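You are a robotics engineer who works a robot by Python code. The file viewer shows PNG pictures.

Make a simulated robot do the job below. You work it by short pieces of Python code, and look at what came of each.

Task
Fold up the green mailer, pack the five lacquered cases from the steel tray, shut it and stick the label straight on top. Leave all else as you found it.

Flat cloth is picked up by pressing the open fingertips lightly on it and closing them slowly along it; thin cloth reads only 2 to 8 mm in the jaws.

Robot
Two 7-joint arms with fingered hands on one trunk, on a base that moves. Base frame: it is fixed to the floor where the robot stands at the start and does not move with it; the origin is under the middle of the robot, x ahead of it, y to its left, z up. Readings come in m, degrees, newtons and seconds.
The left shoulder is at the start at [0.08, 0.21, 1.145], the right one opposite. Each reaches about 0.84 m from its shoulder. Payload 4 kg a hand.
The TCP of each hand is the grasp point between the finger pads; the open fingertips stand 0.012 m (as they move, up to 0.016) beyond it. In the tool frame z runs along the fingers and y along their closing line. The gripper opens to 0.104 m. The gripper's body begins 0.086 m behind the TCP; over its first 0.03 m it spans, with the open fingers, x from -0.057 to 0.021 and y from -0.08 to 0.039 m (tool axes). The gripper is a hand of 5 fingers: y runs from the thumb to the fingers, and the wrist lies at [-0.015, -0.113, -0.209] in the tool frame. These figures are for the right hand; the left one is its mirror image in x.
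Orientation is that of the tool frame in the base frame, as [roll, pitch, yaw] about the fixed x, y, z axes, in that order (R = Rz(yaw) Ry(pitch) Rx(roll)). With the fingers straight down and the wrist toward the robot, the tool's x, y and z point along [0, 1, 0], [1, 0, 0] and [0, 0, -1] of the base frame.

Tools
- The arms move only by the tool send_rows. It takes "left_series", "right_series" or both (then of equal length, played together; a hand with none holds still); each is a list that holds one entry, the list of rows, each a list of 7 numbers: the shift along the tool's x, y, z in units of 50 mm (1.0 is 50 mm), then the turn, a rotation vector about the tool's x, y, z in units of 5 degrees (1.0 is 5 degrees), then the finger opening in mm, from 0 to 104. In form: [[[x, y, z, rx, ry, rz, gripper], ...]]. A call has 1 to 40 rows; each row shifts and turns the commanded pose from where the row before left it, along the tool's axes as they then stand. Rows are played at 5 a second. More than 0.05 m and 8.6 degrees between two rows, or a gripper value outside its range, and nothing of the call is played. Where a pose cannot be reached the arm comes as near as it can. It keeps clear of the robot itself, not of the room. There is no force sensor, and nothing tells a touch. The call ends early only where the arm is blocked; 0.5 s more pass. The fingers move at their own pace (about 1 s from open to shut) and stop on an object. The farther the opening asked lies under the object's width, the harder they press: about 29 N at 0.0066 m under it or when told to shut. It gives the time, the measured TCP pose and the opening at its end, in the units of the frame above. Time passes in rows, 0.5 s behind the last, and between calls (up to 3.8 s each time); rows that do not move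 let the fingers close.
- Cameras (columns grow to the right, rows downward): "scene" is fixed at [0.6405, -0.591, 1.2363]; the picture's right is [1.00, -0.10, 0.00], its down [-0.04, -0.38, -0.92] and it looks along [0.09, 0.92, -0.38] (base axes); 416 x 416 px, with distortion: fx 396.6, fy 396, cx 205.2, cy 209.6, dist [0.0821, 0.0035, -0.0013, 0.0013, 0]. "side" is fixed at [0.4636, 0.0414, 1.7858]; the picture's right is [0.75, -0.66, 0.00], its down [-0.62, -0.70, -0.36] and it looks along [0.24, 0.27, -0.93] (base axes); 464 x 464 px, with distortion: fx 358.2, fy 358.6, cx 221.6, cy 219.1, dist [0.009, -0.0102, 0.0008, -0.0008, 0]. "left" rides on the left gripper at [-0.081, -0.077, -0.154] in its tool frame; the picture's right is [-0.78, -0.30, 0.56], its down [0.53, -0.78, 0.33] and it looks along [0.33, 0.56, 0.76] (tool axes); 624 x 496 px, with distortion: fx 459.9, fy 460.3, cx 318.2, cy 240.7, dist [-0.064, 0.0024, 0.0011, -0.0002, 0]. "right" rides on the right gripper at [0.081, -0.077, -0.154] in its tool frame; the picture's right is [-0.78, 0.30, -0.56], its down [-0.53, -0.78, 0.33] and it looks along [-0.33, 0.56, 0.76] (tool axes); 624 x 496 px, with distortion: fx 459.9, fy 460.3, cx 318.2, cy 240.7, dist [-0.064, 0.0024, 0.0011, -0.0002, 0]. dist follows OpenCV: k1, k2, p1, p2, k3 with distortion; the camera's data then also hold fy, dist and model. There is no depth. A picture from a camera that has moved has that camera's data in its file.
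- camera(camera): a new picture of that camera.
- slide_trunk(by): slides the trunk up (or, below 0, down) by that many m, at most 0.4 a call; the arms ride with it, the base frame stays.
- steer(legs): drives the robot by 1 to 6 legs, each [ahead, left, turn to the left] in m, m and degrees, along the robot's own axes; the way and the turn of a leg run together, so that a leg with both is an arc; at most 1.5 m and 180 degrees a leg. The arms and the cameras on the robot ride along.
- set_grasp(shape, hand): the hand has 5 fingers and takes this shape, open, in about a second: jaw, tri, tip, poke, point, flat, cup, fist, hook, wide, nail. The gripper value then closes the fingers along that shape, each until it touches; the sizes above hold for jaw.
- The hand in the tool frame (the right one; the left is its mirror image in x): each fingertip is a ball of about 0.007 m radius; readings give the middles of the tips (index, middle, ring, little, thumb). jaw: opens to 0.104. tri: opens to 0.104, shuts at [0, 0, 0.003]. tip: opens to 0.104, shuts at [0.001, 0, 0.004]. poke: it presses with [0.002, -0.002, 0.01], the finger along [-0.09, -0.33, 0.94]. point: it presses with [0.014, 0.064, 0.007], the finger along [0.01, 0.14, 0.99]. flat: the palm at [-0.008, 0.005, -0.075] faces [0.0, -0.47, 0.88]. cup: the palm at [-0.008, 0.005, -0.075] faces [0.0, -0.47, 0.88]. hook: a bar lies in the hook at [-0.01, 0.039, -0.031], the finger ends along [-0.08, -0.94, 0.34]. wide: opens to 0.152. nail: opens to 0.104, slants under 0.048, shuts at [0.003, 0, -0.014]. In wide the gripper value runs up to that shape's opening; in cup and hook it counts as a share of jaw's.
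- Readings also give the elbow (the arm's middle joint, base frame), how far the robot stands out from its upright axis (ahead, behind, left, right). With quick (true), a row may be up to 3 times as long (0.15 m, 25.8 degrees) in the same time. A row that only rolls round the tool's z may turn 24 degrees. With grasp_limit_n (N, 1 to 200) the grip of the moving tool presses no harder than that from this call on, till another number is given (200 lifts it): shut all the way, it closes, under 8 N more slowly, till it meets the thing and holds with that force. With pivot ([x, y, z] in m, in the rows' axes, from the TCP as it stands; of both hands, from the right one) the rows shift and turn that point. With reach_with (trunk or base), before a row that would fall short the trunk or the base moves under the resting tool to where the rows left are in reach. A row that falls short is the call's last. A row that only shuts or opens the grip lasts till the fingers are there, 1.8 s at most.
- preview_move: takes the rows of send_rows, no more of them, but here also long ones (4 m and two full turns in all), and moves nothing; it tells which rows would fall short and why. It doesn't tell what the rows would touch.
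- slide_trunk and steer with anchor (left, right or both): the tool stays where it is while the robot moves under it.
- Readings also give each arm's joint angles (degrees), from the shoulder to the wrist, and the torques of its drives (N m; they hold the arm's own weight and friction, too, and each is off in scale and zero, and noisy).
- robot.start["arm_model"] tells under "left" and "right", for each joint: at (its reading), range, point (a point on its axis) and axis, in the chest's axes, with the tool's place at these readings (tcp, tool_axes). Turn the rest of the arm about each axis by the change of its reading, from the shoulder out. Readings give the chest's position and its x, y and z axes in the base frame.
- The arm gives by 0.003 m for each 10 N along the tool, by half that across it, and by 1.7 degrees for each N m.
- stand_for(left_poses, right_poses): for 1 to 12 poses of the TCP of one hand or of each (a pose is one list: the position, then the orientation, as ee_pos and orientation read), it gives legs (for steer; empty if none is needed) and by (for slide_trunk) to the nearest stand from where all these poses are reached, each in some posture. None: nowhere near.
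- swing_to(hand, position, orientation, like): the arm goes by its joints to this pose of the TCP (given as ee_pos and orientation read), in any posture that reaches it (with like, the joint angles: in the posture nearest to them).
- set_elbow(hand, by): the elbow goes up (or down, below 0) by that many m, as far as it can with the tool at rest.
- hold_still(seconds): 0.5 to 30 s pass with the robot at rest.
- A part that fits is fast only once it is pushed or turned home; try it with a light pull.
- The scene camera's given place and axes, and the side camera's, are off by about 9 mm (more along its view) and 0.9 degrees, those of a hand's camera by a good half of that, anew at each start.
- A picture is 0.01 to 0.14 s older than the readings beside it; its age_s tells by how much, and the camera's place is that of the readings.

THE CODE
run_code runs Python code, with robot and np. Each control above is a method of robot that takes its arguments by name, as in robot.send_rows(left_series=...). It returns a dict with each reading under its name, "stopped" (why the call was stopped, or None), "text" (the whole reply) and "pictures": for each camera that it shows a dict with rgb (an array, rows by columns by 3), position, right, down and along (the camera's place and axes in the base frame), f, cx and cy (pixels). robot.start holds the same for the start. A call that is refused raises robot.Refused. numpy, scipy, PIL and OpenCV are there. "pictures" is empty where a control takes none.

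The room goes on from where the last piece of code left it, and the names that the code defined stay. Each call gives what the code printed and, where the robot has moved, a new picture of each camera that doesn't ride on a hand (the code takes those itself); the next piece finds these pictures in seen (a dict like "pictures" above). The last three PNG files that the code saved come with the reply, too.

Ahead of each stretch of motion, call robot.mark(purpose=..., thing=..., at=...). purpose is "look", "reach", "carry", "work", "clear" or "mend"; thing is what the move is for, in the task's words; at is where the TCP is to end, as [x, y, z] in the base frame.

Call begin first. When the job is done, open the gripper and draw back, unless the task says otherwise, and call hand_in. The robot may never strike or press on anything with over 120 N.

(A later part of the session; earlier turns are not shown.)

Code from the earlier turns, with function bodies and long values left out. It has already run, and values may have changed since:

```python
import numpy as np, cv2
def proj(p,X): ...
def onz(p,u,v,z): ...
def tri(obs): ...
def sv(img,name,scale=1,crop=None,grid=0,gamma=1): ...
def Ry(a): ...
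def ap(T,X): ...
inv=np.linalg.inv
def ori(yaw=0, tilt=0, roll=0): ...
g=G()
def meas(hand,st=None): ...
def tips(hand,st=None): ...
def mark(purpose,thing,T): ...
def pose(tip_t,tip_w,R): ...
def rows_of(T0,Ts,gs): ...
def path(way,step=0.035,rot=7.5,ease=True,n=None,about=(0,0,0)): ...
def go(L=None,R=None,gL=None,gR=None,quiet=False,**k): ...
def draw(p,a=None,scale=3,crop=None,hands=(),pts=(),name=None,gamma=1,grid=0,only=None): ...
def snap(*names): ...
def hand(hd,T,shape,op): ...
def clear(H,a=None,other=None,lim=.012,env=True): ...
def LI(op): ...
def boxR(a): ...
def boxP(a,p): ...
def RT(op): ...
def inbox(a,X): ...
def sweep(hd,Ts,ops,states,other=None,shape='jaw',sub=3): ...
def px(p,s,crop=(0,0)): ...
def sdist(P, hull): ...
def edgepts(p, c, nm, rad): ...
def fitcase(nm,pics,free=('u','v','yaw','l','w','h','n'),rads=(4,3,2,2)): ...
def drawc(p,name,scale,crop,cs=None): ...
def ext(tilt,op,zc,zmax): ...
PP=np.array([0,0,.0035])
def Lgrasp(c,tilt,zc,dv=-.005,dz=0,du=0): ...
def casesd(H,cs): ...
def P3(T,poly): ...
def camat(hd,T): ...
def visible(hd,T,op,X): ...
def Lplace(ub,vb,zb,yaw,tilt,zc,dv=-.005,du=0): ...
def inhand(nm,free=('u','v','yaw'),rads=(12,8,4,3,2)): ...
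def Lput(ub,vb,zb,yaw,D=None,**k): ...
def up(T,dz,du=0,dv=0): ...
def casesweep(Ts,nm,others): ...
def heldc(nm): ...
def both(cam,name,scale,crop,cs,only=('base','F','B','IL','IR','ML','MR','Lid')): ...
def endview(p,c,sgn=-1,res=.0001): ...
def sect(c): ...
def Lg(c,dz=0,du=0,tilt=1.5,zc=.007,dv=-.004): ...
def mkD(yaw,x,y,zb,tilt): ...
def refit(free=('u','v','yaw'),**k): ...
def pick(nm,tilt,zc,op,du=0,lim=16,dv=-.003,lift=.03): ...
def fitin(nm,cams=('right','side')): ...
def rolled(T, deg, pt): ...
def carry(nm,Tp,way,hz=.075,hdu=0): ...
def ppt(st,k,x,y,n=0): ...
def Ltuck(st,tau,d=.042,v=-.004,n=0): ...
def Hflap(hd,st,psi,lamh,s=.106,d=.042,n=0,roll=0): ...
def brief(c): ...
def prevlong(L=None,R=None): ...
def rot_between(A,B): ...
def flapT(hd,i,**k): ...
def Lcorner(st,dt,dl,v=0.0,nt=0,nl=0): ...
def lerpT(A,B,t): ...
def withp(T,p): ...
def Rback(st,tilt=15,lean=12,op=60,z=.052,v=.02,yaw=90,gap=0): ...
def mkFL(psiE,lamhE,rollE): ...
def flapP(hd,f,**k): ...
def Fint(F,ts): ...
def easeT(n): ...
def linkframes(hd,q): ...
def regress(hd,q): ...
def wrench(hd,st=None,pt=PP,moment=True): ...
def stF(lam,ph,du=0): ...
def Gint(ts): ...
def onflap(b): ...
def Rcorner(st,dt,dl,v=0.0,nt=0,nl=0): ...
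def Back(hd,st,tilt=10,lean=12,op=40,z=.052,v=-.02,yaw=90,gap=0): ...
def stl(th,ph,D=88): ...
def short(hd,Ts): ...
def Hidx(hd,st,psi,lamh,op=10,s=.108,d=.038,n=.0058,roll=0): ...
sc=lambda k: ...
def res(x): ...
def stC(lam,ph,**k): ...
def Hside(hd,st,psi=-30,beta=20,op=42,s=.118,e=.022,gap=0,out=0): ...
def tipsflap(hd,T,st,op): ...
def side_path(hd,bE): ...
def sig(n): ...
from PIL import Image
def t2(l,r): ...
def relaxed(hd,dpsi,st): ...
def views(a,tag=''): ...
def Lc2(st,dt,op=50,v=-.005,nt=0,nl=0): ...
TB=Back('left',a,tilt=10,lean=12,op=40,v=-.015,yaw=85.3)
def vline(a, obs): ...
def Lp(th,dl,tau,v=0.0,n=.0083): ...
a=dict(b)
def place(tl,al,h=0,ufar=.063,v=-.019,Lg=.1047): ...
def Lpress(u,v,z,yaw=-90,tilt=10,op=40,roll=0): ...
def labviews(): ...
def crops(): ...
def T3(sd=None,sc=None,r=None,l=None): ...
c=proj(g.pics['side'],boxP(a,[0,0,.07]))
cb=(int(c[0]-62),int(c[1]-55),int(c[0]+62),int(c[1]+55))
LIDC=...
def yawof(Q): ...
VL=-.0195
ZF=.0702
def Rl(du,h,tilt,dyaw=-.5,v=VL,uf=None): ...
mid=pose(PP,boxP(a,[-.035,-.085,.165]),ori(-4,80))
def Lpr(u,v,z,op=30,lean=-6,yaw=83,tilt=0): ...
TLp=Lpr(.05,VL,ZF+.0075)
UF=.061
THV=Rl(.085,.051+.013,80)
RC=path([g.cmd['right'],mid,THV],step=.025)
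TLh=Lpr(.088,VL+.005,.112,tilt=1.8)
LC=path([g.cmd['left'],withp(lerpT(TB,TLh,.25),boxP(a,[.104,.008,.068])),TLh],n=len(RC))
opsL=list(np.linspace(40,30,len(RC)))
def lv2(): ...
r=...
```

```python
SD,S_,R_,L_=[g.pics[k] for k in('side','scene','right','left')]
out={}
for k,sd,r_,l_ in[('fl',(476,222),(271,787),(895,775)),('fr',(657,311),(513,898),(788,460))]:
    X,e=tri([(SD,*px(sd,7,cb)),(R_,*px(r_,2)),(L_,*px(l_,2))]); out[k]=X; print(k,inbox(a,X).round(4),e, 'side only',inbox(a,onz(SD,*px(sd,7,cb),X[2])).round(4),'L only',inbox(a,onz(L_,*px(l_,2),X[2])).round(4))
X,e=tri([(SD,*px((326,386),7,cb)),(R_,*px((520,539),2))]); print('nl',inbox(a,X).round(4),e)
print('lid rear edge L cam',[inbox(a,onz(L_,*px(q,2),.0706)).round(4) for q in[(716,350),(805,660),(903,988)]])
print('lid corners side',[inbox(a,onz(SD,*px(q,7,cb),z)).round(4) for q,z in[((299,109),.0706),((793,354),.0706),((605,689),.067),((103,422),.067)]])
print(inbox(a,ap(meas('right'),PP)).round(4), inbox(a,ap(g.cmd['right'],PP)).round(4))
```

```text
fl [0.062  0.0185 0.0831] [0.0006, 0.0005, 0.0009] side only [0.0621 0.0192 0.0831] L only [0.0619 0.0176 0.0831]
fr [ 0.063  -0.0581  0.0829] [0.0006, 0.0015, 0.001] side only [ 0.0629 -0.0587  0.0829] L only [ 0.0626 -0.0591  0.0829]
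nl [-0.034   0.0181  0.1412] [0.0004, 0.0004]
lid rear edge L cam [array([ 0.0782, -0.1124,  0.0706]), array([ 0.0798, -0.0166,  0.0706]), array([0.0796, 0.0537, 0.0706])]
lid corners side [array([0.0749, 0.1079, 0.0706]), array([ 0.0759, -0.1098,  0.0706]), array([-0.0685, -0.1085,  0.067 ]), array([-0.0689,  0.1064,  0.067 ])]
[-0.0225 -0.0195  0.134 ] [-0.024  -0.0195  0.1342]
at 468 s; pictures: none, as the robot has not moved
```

```python
k=[(.085,.064,80),(.085,.0512,80),(.0905,.042,75),(.0945,.032,68.5)]
way=[g.cmd['right']]+[Rl(*x,dyaw=-.85) for x in k[1:]]
RD=path(way,n=9,about=PP)
print([(inbox(a,ap(T,PP))[[0,2]].round(4).tolist()) for T in RD]); print(clear(hand('right',RD[-1],'jaw',0),a,lim=.02),short('right',RD))
mark('carry','label',RD[-1])
r=go(R=RD,gR=0)
lv2()
```

```text
[[-0.024, 0.1299], [-0.024, 0.1227], [-0.025, 0.1179], [-0.0277, 0.1146], [-0.0298, 0.1115], [-0.0313, 0.1084], [-0.0325, 0.1054], [-0.0332, 0.1033], [-0.0335, 0.1022]]
{'F': ('t2', 13.3), 'Lid': ('t2', 13.5), 'Tuck': ('t2', 14.3)} ok
t 470.0 stopped None chest [-0.557  0.003  0.395]
right tcp [-0.084  -0.0275  0.1041] err [-0.   0.7  0.6] [ 0.1 -0.2 -0.1] gap 0.0036 q [-44.9, -12.3, 2.7, 92.8, -124.0, -44.3, 122.4] elbow [-0.541 -0.266  0.103]
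   tips [[-0.0795, -0.0205, 0.1091], [-0.078, -0.037, 0.11], [-0.0806, -0.0557, 0.1089], [-0.0892, -0.069, 0.1129], [-0.085, -0.0267, 0.1012]]
   tool tips [[0.0066, 0.0065, 0.003], [-0.01, 0.0074, 0.0026], [-0.0283, 0.0048, -0.001], [-0.0408, 0.005, -0.0116], [0.0009, -0.003, 0.0002]] tau [0.42, 3.98, -0.33, 6.82, -0.74, -0.52, -0.21]
at 470 s; pictures: scene, side, fx.png, l.png, r.png
```

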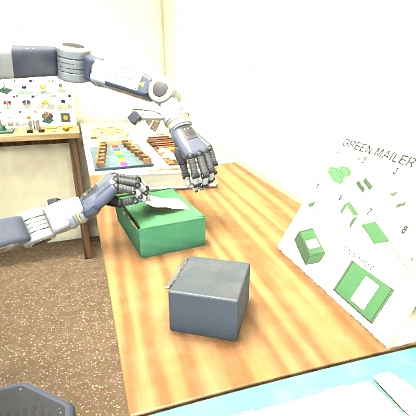

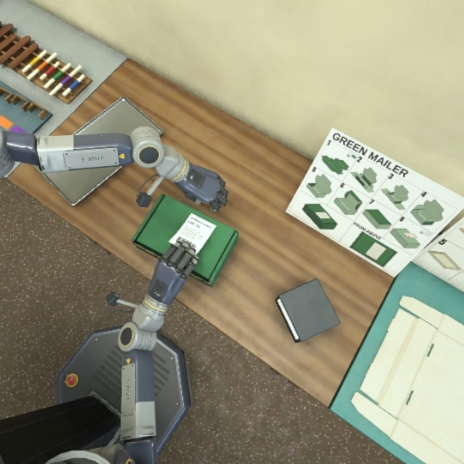

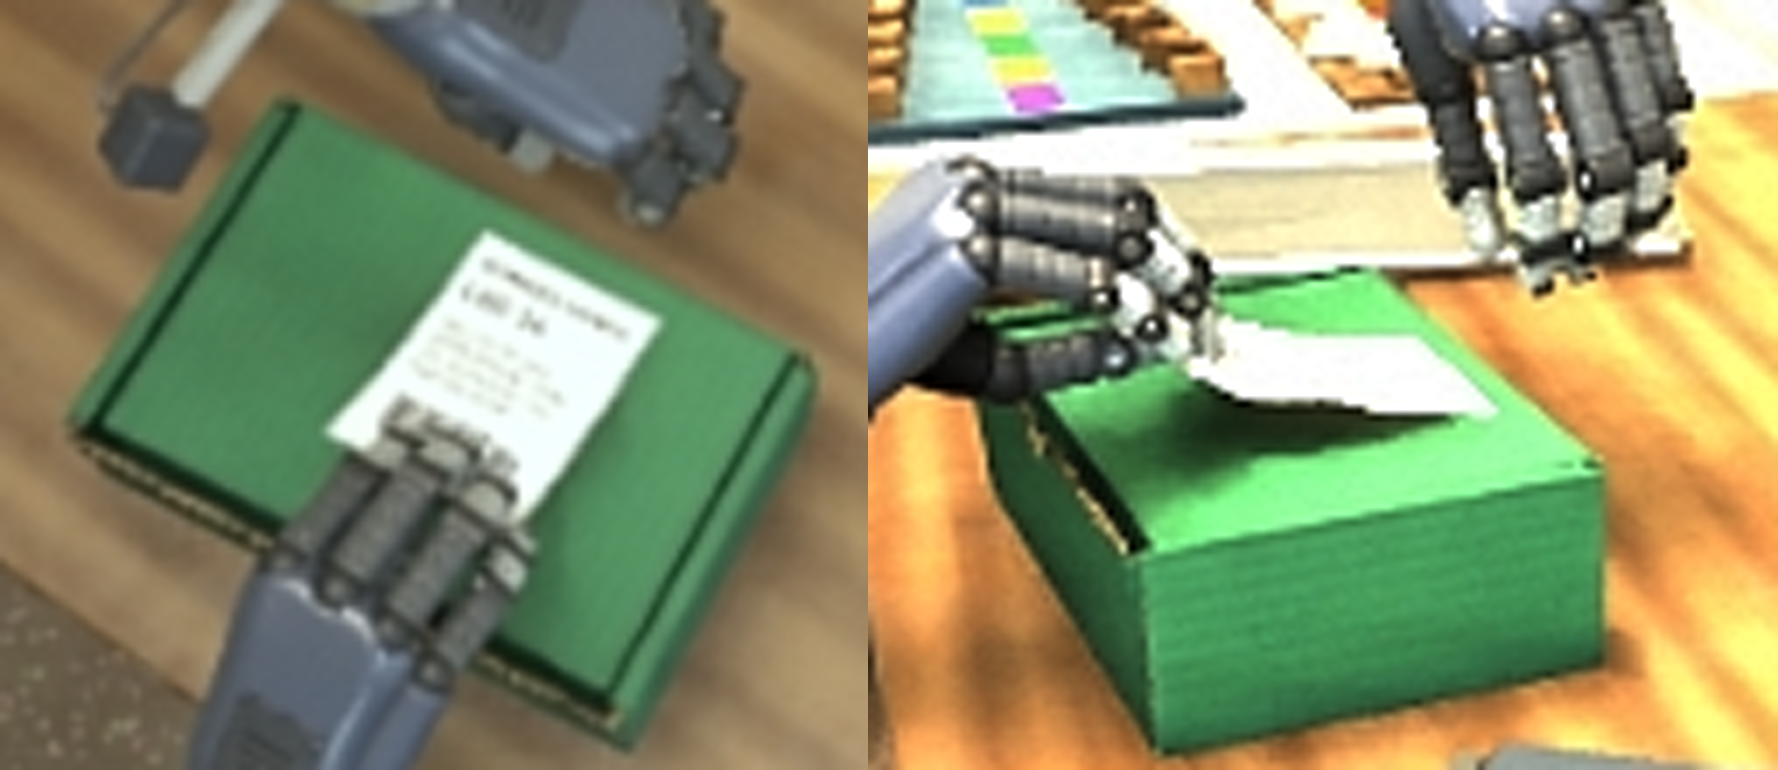

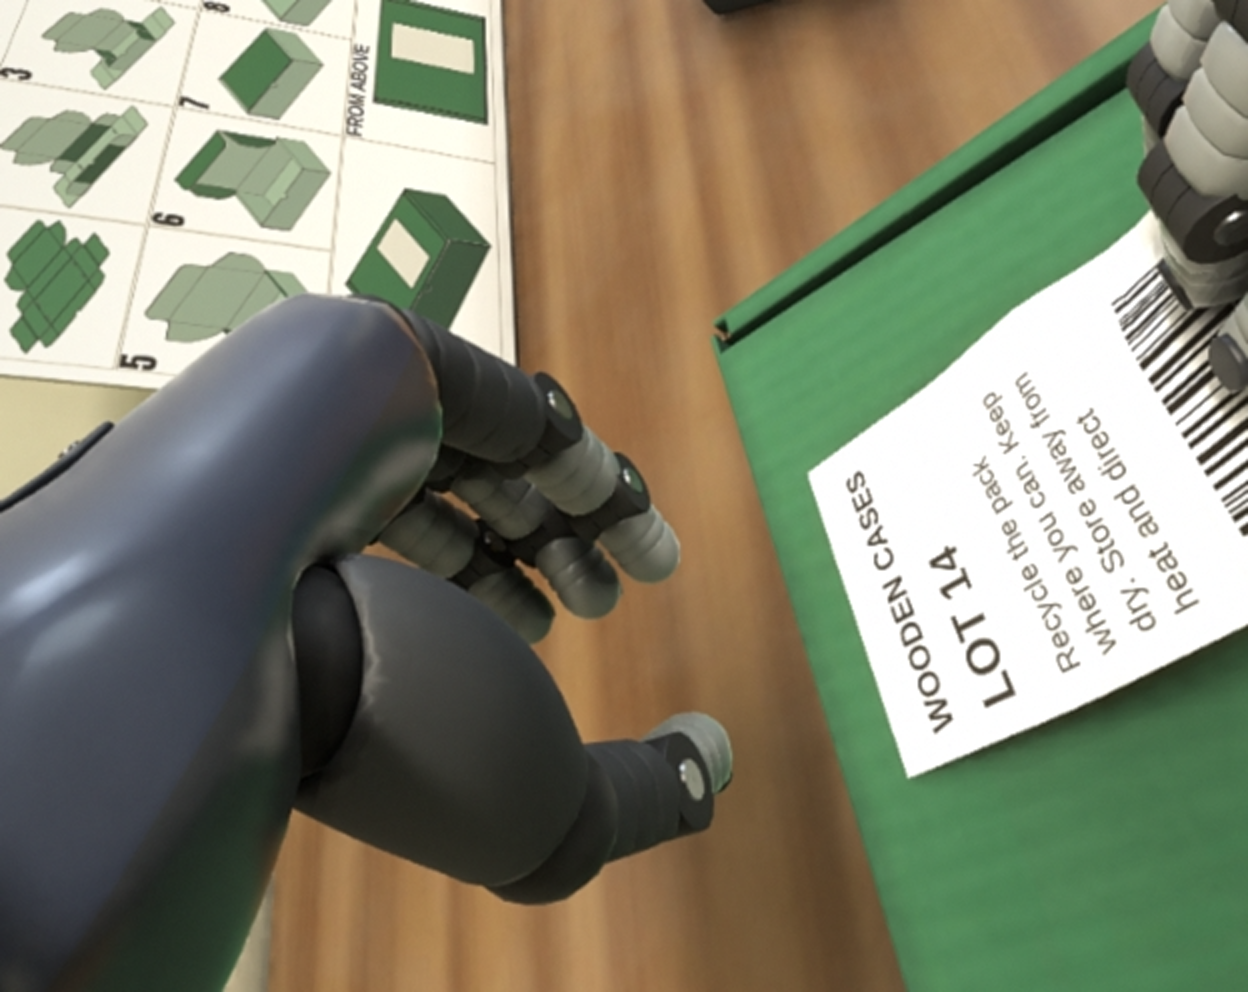

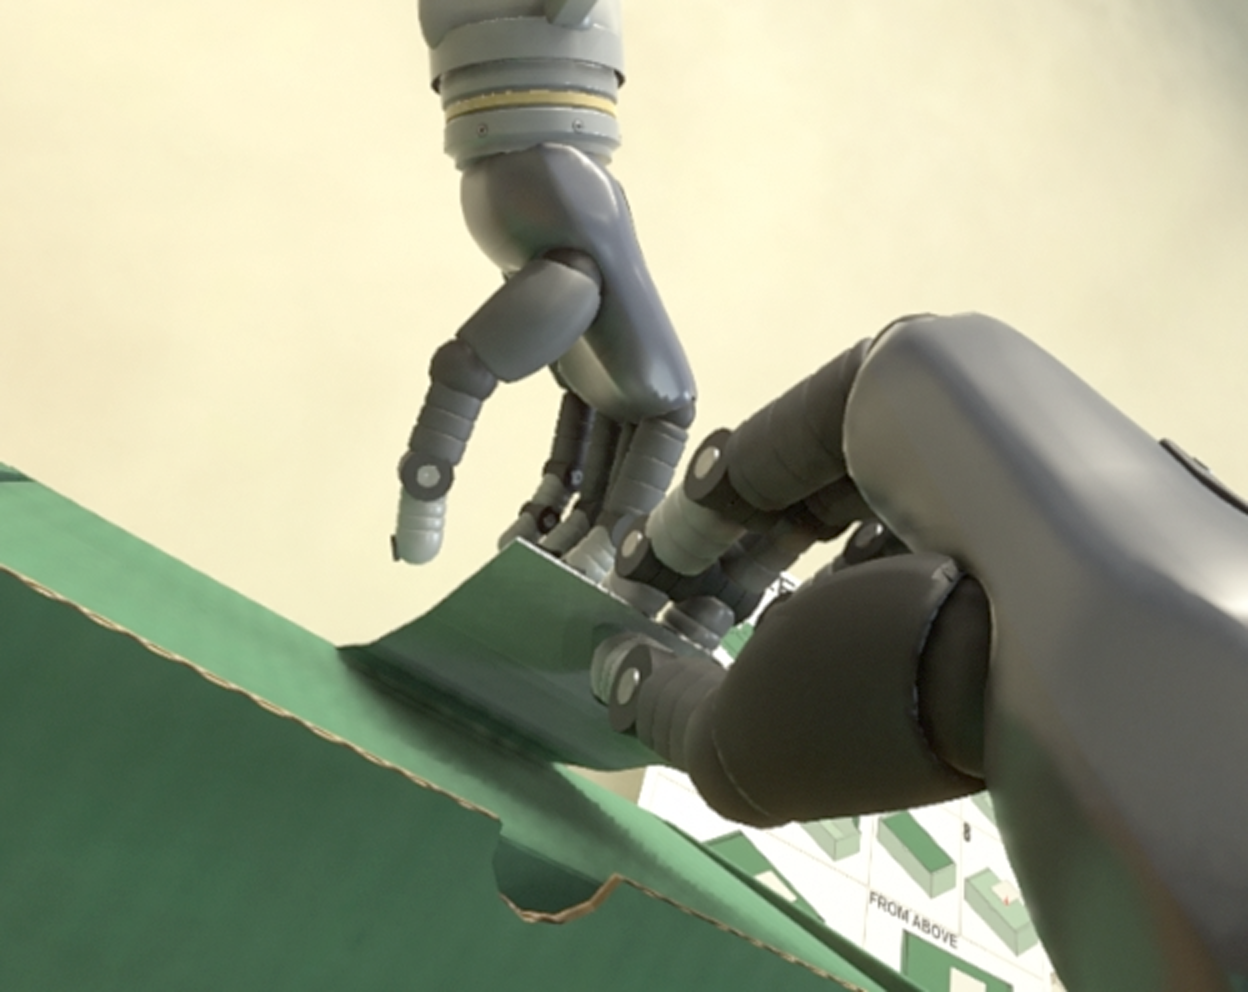

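```python
SD,S_,R_,L_=[g.pics[k] for k in('side','scene','right','left')]
print('side',[inbox(a,onz(SD,*px(q,7,cb),.0705)).round(4) for q in[(485,229),(663,320)]],'L',[inbox(a,onz(L_,*px(q,2),.0705)).round(4) for q in[(909,777),(808,472)]])
TLp=Lpr(.052,VL,.0757,tilt=.5); print(inbox(a,ap(TLp,ap(inv(meas('left')),tips('left')))).round(4))
LD=path([g.cmd['left'],Lpr(.058,VL,.094,tilt=1),Lpr(.052,VL,.083,tilt=.5),TLp],n=8)
print(short('left',LD),clear(hand('left',TLp,'jaw',30),a,other=hand('right',g.cmd['right'],'jaw',0),lim=.04))
mark('work','label',TLp)
r=go(L=LD+[TLp],gL=30)
lv2(); print(wrench('left'),inbox(a,tips('left')).round(4))
```

```text
side [array([0.0653, 0.0182, 0.0705]), array([ 0.0648, -0.06  ,  0.0705])] L [array([0.0644, 0.016 , 0.0705]), array([ 0.0638, -0.0612,  0.0705])]
[[ 0.0528 -0.0432  0.0756]
 [ 0.0684 -0.0403  0.0768]
 [ 0.0841 -0.0389  0.0835]
 [ 0.0977 -0.0397  0.0966]
 [ 0.0526  0.0029  0.0756]]
ok {'B': ('r3', 5.7), 'Lid': ('i3', -1.6)}
t 472.2 stopped None chest [-0.56   0.003  0.394]
left tcp [ 0.0056 -0.021   0.0834] err [-1.3 -2.4  4.1] [ 0.2 -0.3  0.2] gap 0.0292 q [17.5, 88.0, -109.5, 67.4, -63.7, 36.1, 137.7] elbow [-0.2    0.322  0.39 ]
   tips [[0.0064, -0.0446, 0.0796], [0.0216, -0.04, 0.0809], [0.0369, -0.037, 0.0877], [0.0505, -0.0363, 0.1009], [0.0013, 0.0006, 0.0796]]
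   tool tips [[-0.0051, 0.0231, 0.0037], [0.0108, 0.0221, 0.0041], [0.0271, 0.0228, -0.0009], [0.0418, 0.0255, -0.0125], [0.0004, -0.0221, 0.0034]] tau [-0.63, 10.11, 1.71, -0.89, -0.22, -0.08, -0.03]
(array([  2.9,  -3.4, -10.8]), array([ 0.87, -0.05,  0.29])) [[ 5.130e-02 -4.540e-02  7.960e-02]
 [ 6.690e-02 -4.240e-02  8.090e-02]
 [ 8.250e-02 -4.110e-02  8.770e-02]
 [ 9.610e-02 -4.180e-02  1.009e-01]
 [ 5.110e-02  1.000e-04  7.960e-02]]
at 472 s; pictures: scene, side, fx.png, l.png, r.png
```

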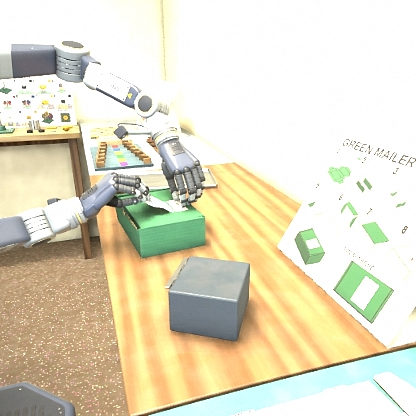

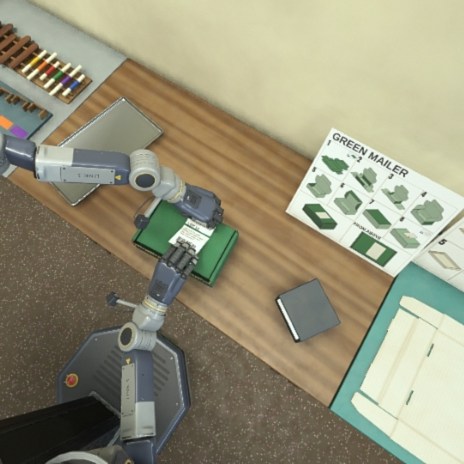

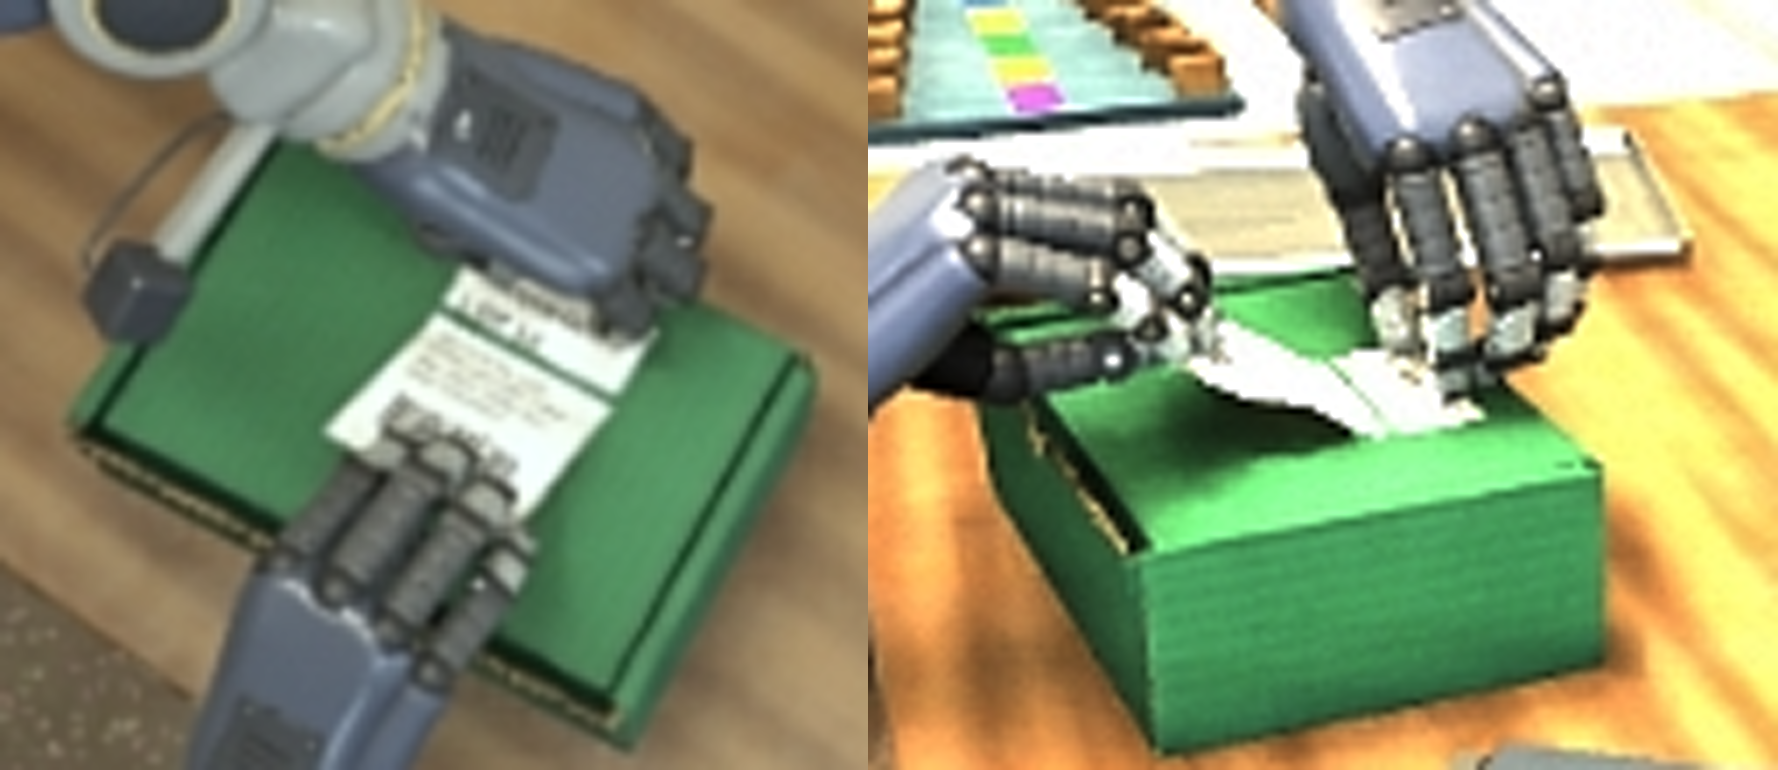

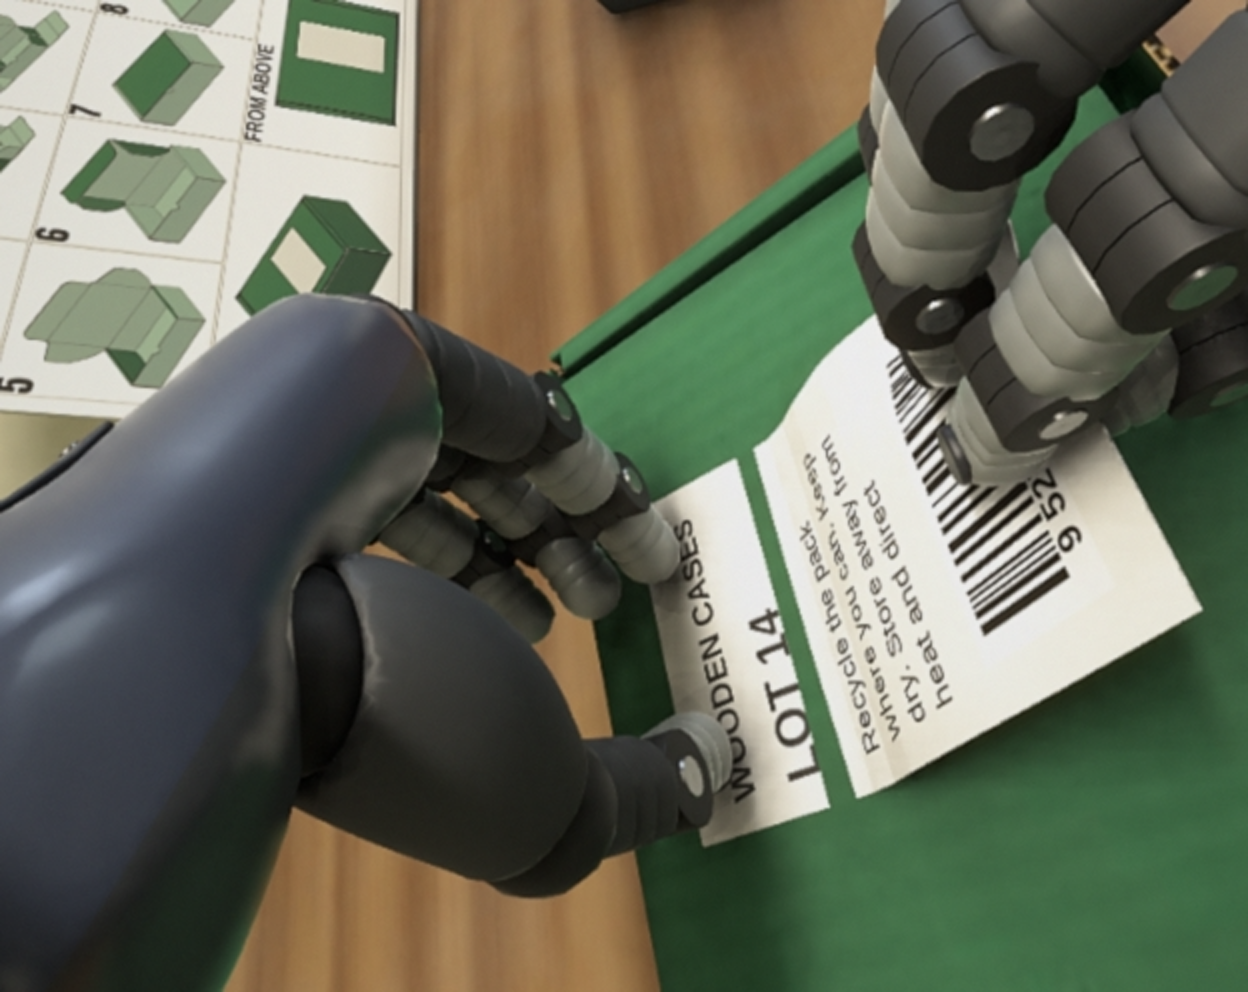

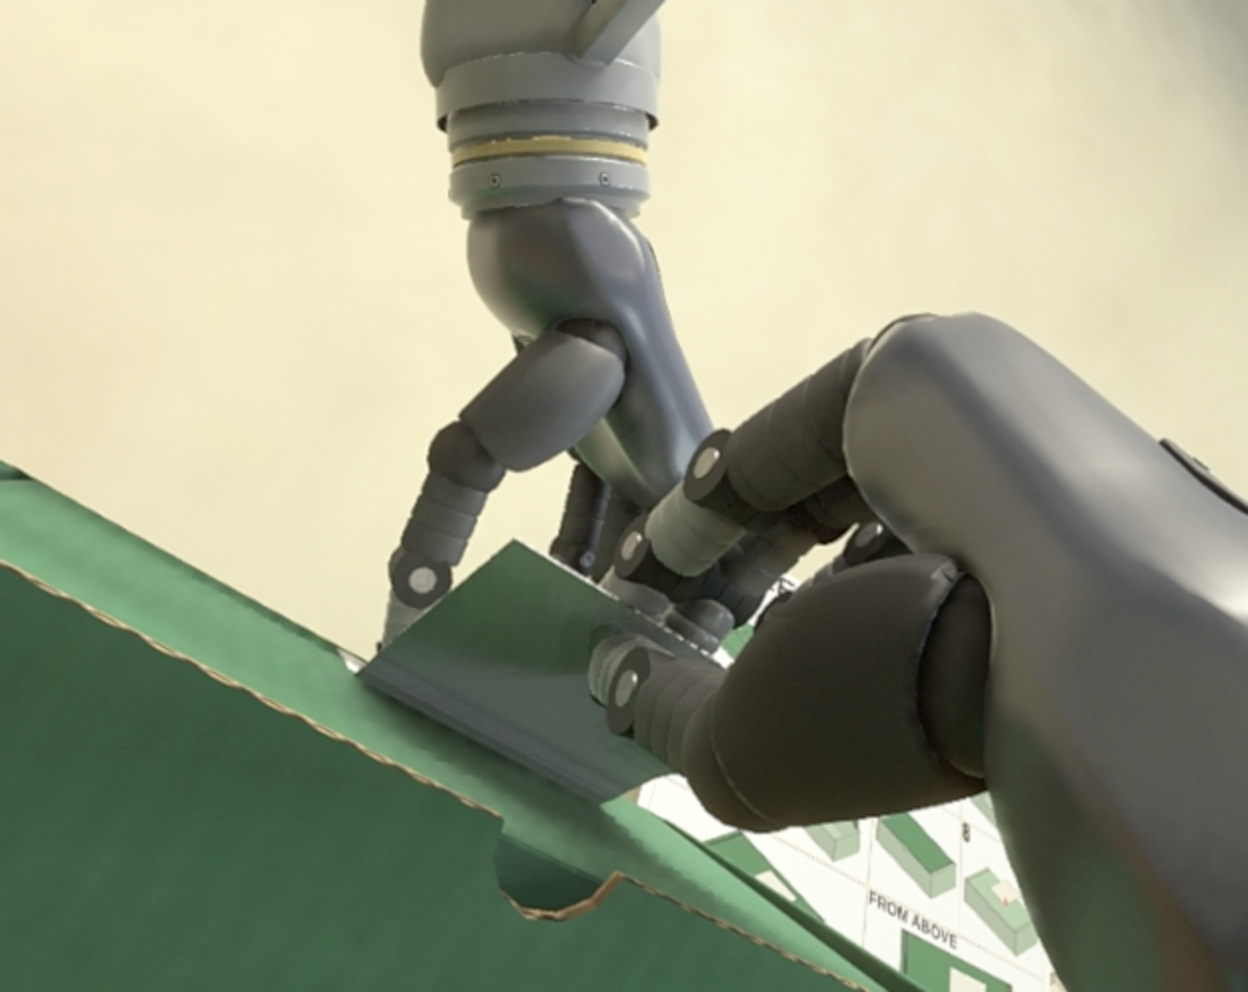

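```python
Tn=g.cmd['right']; th0=ap(Tn,RT(0)); Rn=Tn[:3,:3]; ub=boxR(a)@np.array([1.,0,0])
seq=[(8,0,0),(18,-.001,0),(18,-.006,-.001),(18,-.014,-.002),(18,-.024,-.003),(18,-.036,-.002),(18,-.046,0),(18,-.052,.002)]
RW=[pose(RT(o),th0+ub*du+np.array([0,0,dz]),Rn) for o,du,dz in seq]; ops=[s[0] for s in seq]
sweep('right',RW,ops,a,other=hand('left',TLp,'jaw',30)); print([clear(hand('right',T,'jaw',o),a,lim=.02) for T,o in zip(RW,ops)][2:5],short('right',RW))
mark('clear','label',RW[-1])
r=go(R=RW,gR=ops)
lv2()
```

```text
{}
[{'F': ('t2', 15.2), 'Lid': ('t2', 15.4), 'Tuck': ('t2', 15.4)}, {'F': ('t2', 12.8), 'Lid': ('t2', 15.7), 'Tuck': ('t2', 15.7)}, {'F': ('t2', 10.8), 'Lid': ('t3', 16.9), 'Tuck': ('t3', 16.9)}] ok
t 474.8 stopped None chest [-0.561  0.002  0.393]
right tcp [-0.1316 -0.0354  0.1136] err [ 0.8 -1.9 -0.3] [ 0.1 -0.3 -0.1] gap 0.0175 q [-46.1, -19.6, -2.5, 99.2, -121.7, -50.1, 118.7] elbow [-0.564 -0.294  0.121]
   tips [[-0.1221, -0.0284, 0.1262], [-0.1209, -0.0447, 0.1266], [-0.1238, -0.0634, 0.1281], [-0.1325, -0.0777, 0.1348], [-0.1352, -0.0366, 0.0963]]
   tool tips [[0.0061, 0.0154, 0.0049], [-0.0102, 0.0157, 0.0044], [-0.0286, 0.0154, -0.0004], [-0.042, 0.0181, -0.0121], [-0.0009, -0.0175, 0.0028]] tau [0.85, 2.94, -0.26, 6.41, -1.02, -0.44, -0.15]
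at 475 s; pictures: scene, side, fx.png, l.png, r.png
```

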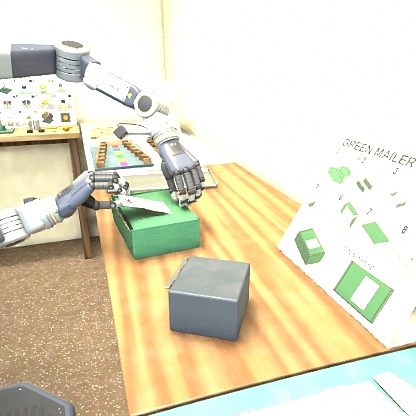

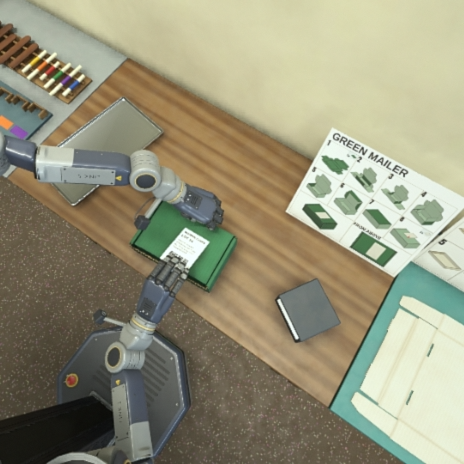

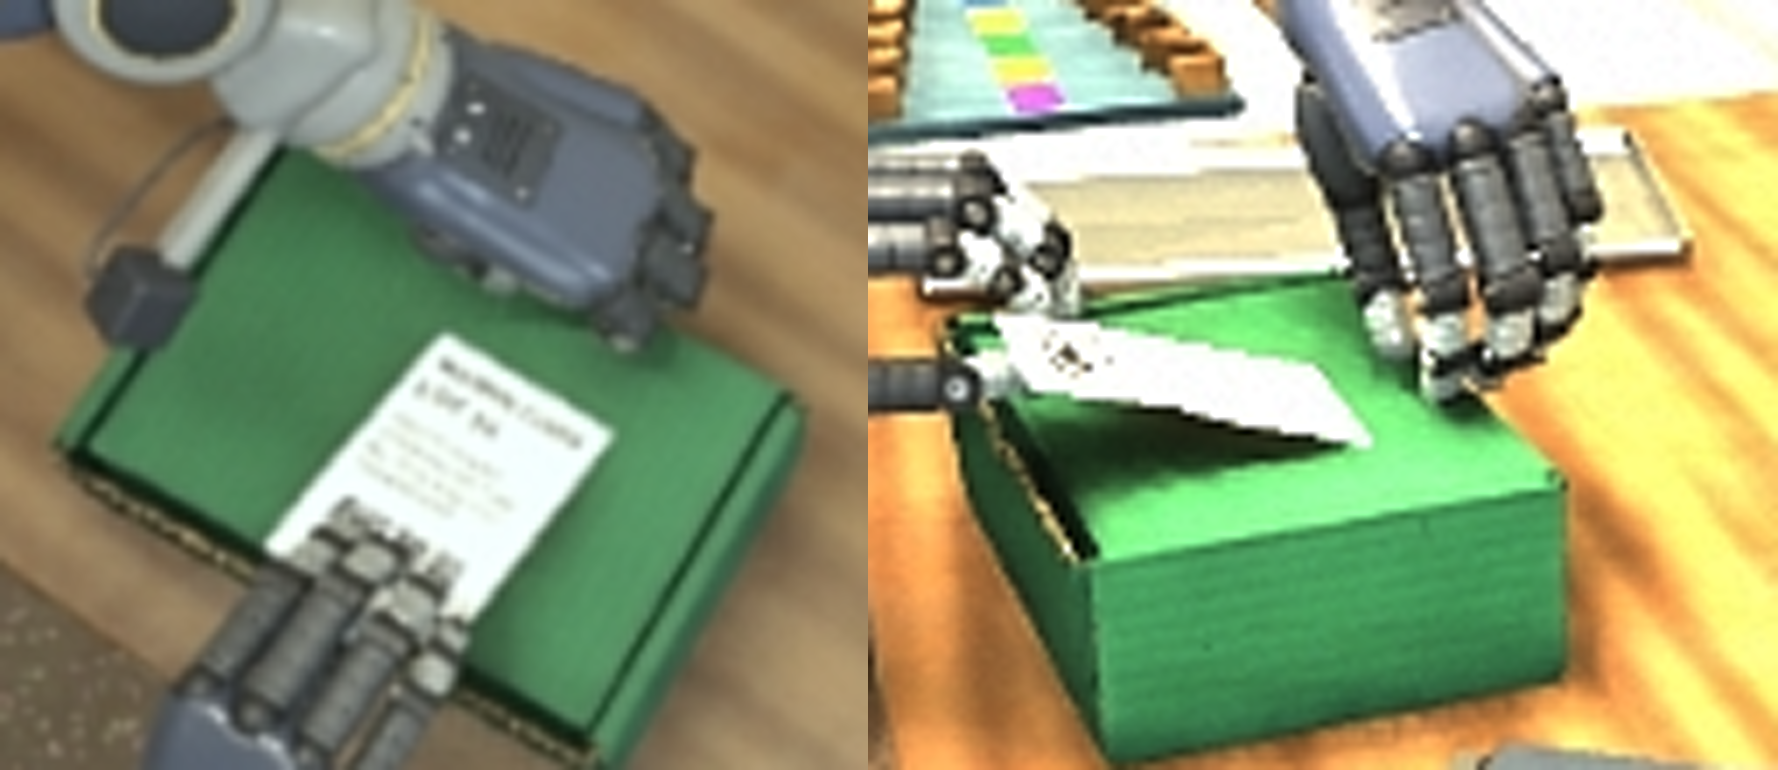

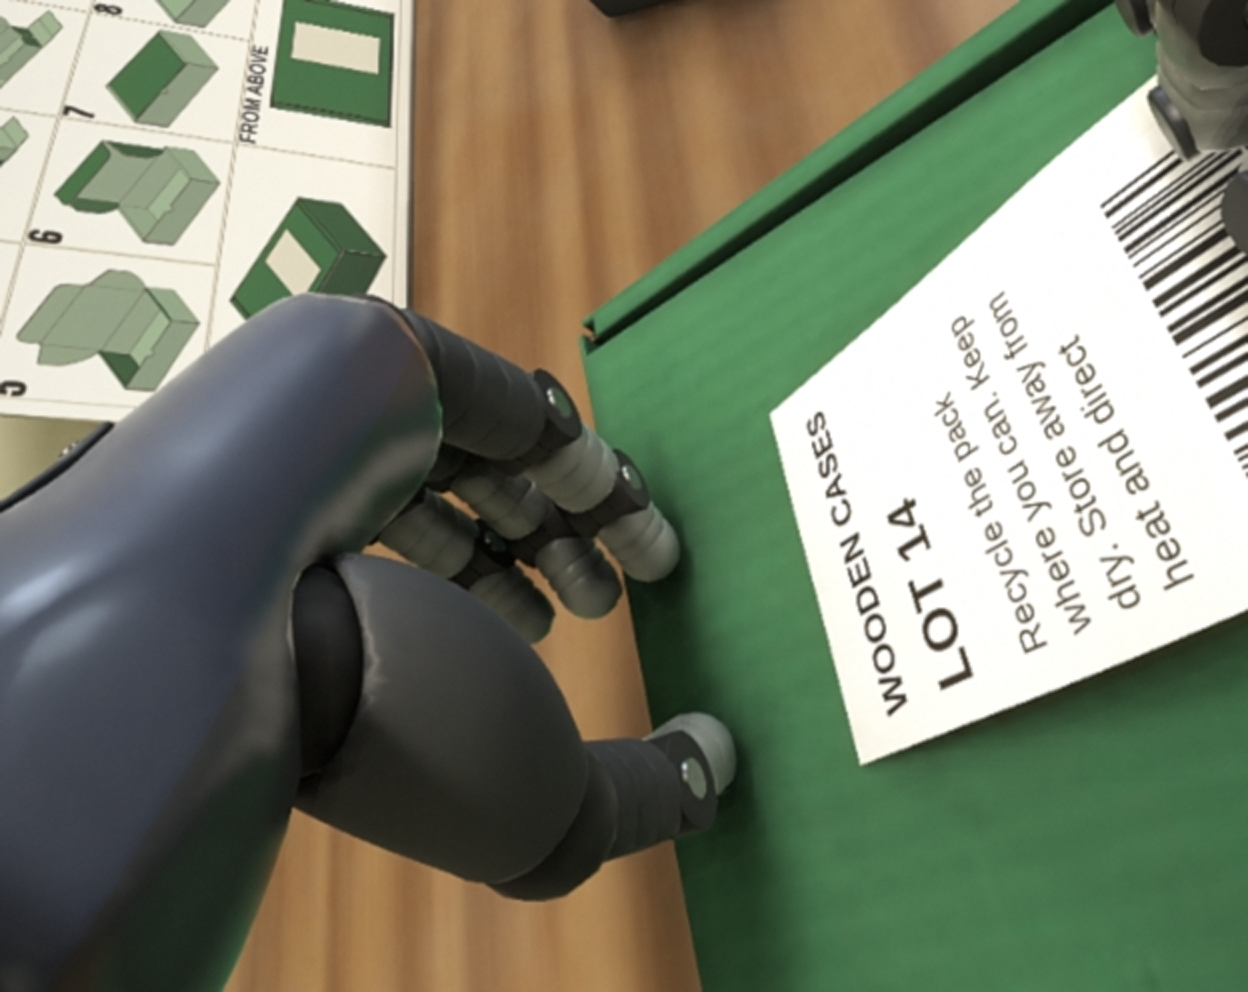

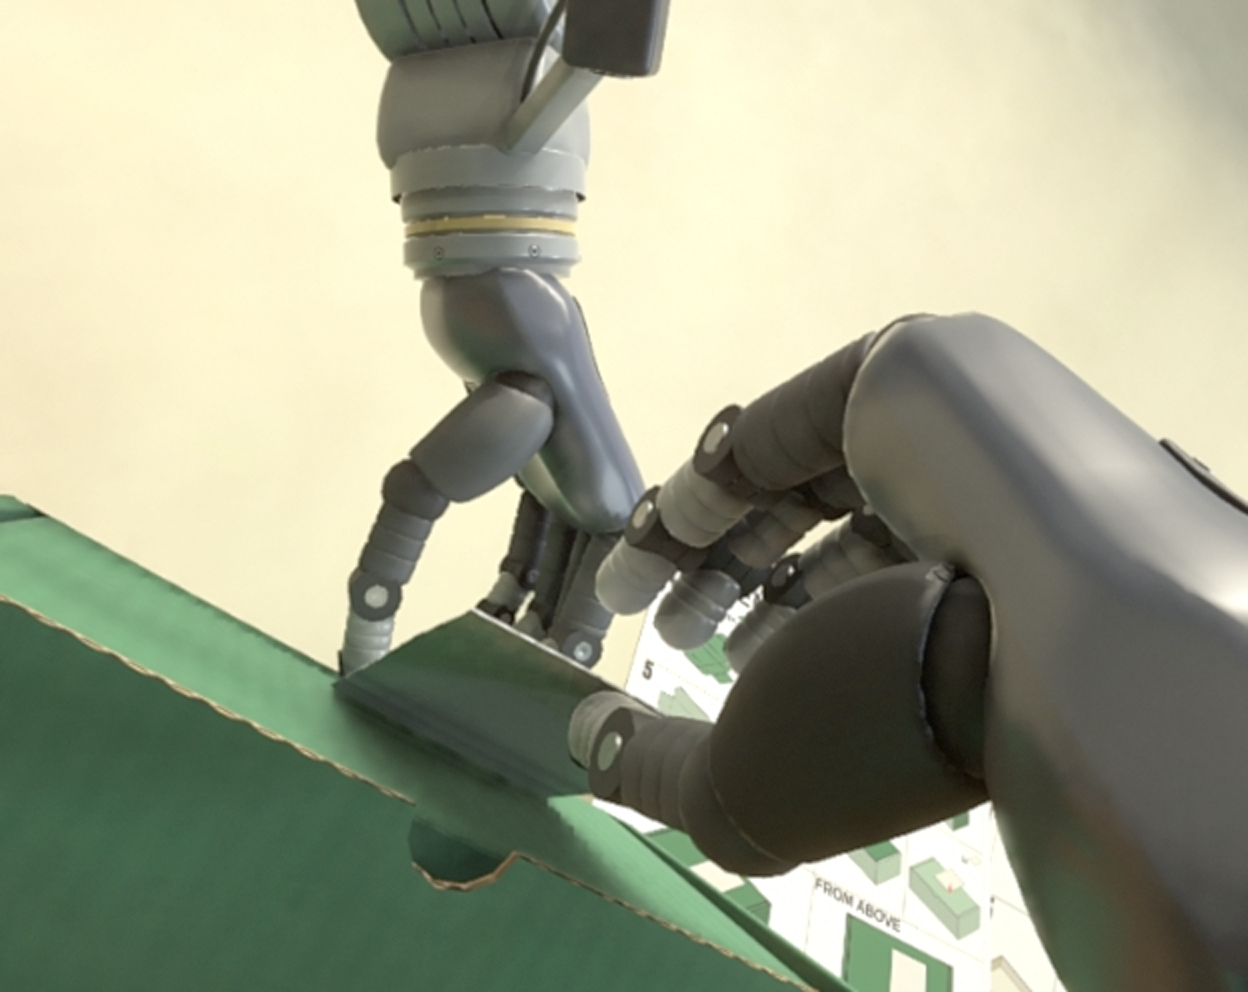

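```python
SD,S_,R_,L_=[g.pics[k] for k in('side','scene','right','left')]
sv(R_['rgb'],'r.png',6,(200,260,380,430),gamma=.5)
sv(S_['rgb'],'s2.png',14,(95,175,175,230),gamma=1.3)
Tm=meas('right')
for k,obs in [('nl',[(SD,*px((265,547),7,cb)),(R_,*px((474,610),2)),(S_,*px((995-868,315),7,(100,150)))]),
              ('fl',[(SD,*px((442,332),7,cb)),(R_,*px((334,686),2)),(L_,*px((862,765),2))]),
              ('fr',[(SD,*px((616,432),7,cb)),(S_,*px((1372-868,445),7,(100,150))),(L_,*px((770,412),2))])]:
    X,e=tri(obs); print(k,X.round(4),inbox(a,X).round(4),'tool',ap(inv(Tm),X).round(4),e)
Q=np.array([onz(SD,*px(q,7,cb),z) for q,z in[((781,399),.0706),((587,729),.067),((90,453),.067)]]); print(inbox(a,Q).round(4))
print(wrench('left'),wrench('right'),inbox(a,tips('left')).round(4),inbox(a,tips('right')).round(4))
print(g.st['text'])
```

```text
nl [-0.1377  0.0023  0.1046] [-0.0869  0.0167  0.1046] tool [ 0.038  -0.0094  0.0009] [0.0003, 0.0008, 0.0007]
fl [-0.0291  0.008   0.0711] [0.0217 0.0108 0.0711] tool [ 0.0338 -0.0014  0.1142] [0.001, 0.0005, 0.0011]
fr [-0.0252 -0.0691  0.0703] [ 0.0173 -0.0663  0.0703] tool [-0.0434 -0.0031  0.1115] [0.0006, 0.0012, 0.0012]
[[ 0.0579 -0.1141  0.0706]
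 [-0.0841 -0.1098  0.067 ]
 [-0.0814  0.104   0.067 ]]
(array([  4. ,  -0.5, -10. ]), array([ 0.36, -0.58,  0.37])) (array([ 1.2, -0.2, -0.6]), array([-0.03, -0.26,  0.25])) [[ 0.0495 -0.045   0.0793]
 [ 0.0651 -0.042   0.0805]
 [ 0.0808 -0.0407  0.0871]
 [ 0.0944 -0.0415  0.1002]
 [ 0.0481  0.0015  0.0794]] [[-0.0746 -0.0155  0.1262]
 [-0.0752 -0.0318  0.1266]
 [-0.0801 -0.0501  0.1281]
 [-0.0903 -0.0634  0.1348]
 [-0.0886 -0.0222  0.0963]]
time: 474.8
left_ee_pos: [0.6521, 0.3285, 0.9041]
left_orientation: [179.1, -5.9, 26.4]
left_finger_gap: 0.0308
left_shape: jaw
left_fingertips: [[-0.0051, 0.0231, 0.0037], [0.0108, 0.0221, 0.0041], [0.0271, 0.0228, -0.0009], [0.0418, 0.0255, -0.0125], [-0.0007, -0.0232, 0.0033]]
left_joint angles: [17.3, 88.0, -109.6, 67.2, -63.6, 36.2, 137.9]
left_joint torques: [1.24, 11.24, 1.84, -1.94, -0.77, -0.66, -0.29]
left_elbow: [0.3782, 0.6147, 1.2111]
right_ee_pos: [0.5235, 0.2837, 0.9346]
right_orientation: [111.2, -0.1, 108.3]
right_finger_gap: 0.0175
right_shape: jaw
right_fingertips: [[0.0061, 0.0154, 0.0049], [-0.0102, 0.0157, 0.0044], [-0.0286, 0.0154, -0.0004], [-0.042, 0.0181, -0.0121], [-0.0009, -0.0175, 0.0028]]
right_joint angles: [-46.1, -19.6, -2.5, 99.2, -121.7, -50.1, 118.7]
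right_joint torques: [0.85, 2.94, -0.26, 6.41, -1.02, -0.44, -0.15]
right_elbow: [0.1604, -0.0658, 0.9415]
right joints allow a turn about the tool's z of: [120.0, -130.0]
trunk travel left (down, up): [-0.59, 0.25]
robot x, y, heading: [0.0978, 0.2265, 13.1]
stands out: [0.625, 0.27, 0.391, 0.367]
chest position: [0.0967, 0.2233, 1.2138]
chest axes: [[0.9748, 0.2229, -0.0004], [-0.2229, 0.9748, 0.0001], [0.0004, 0.0, 1.0]]
at 475 s; pictures: r.png, s2.png
```

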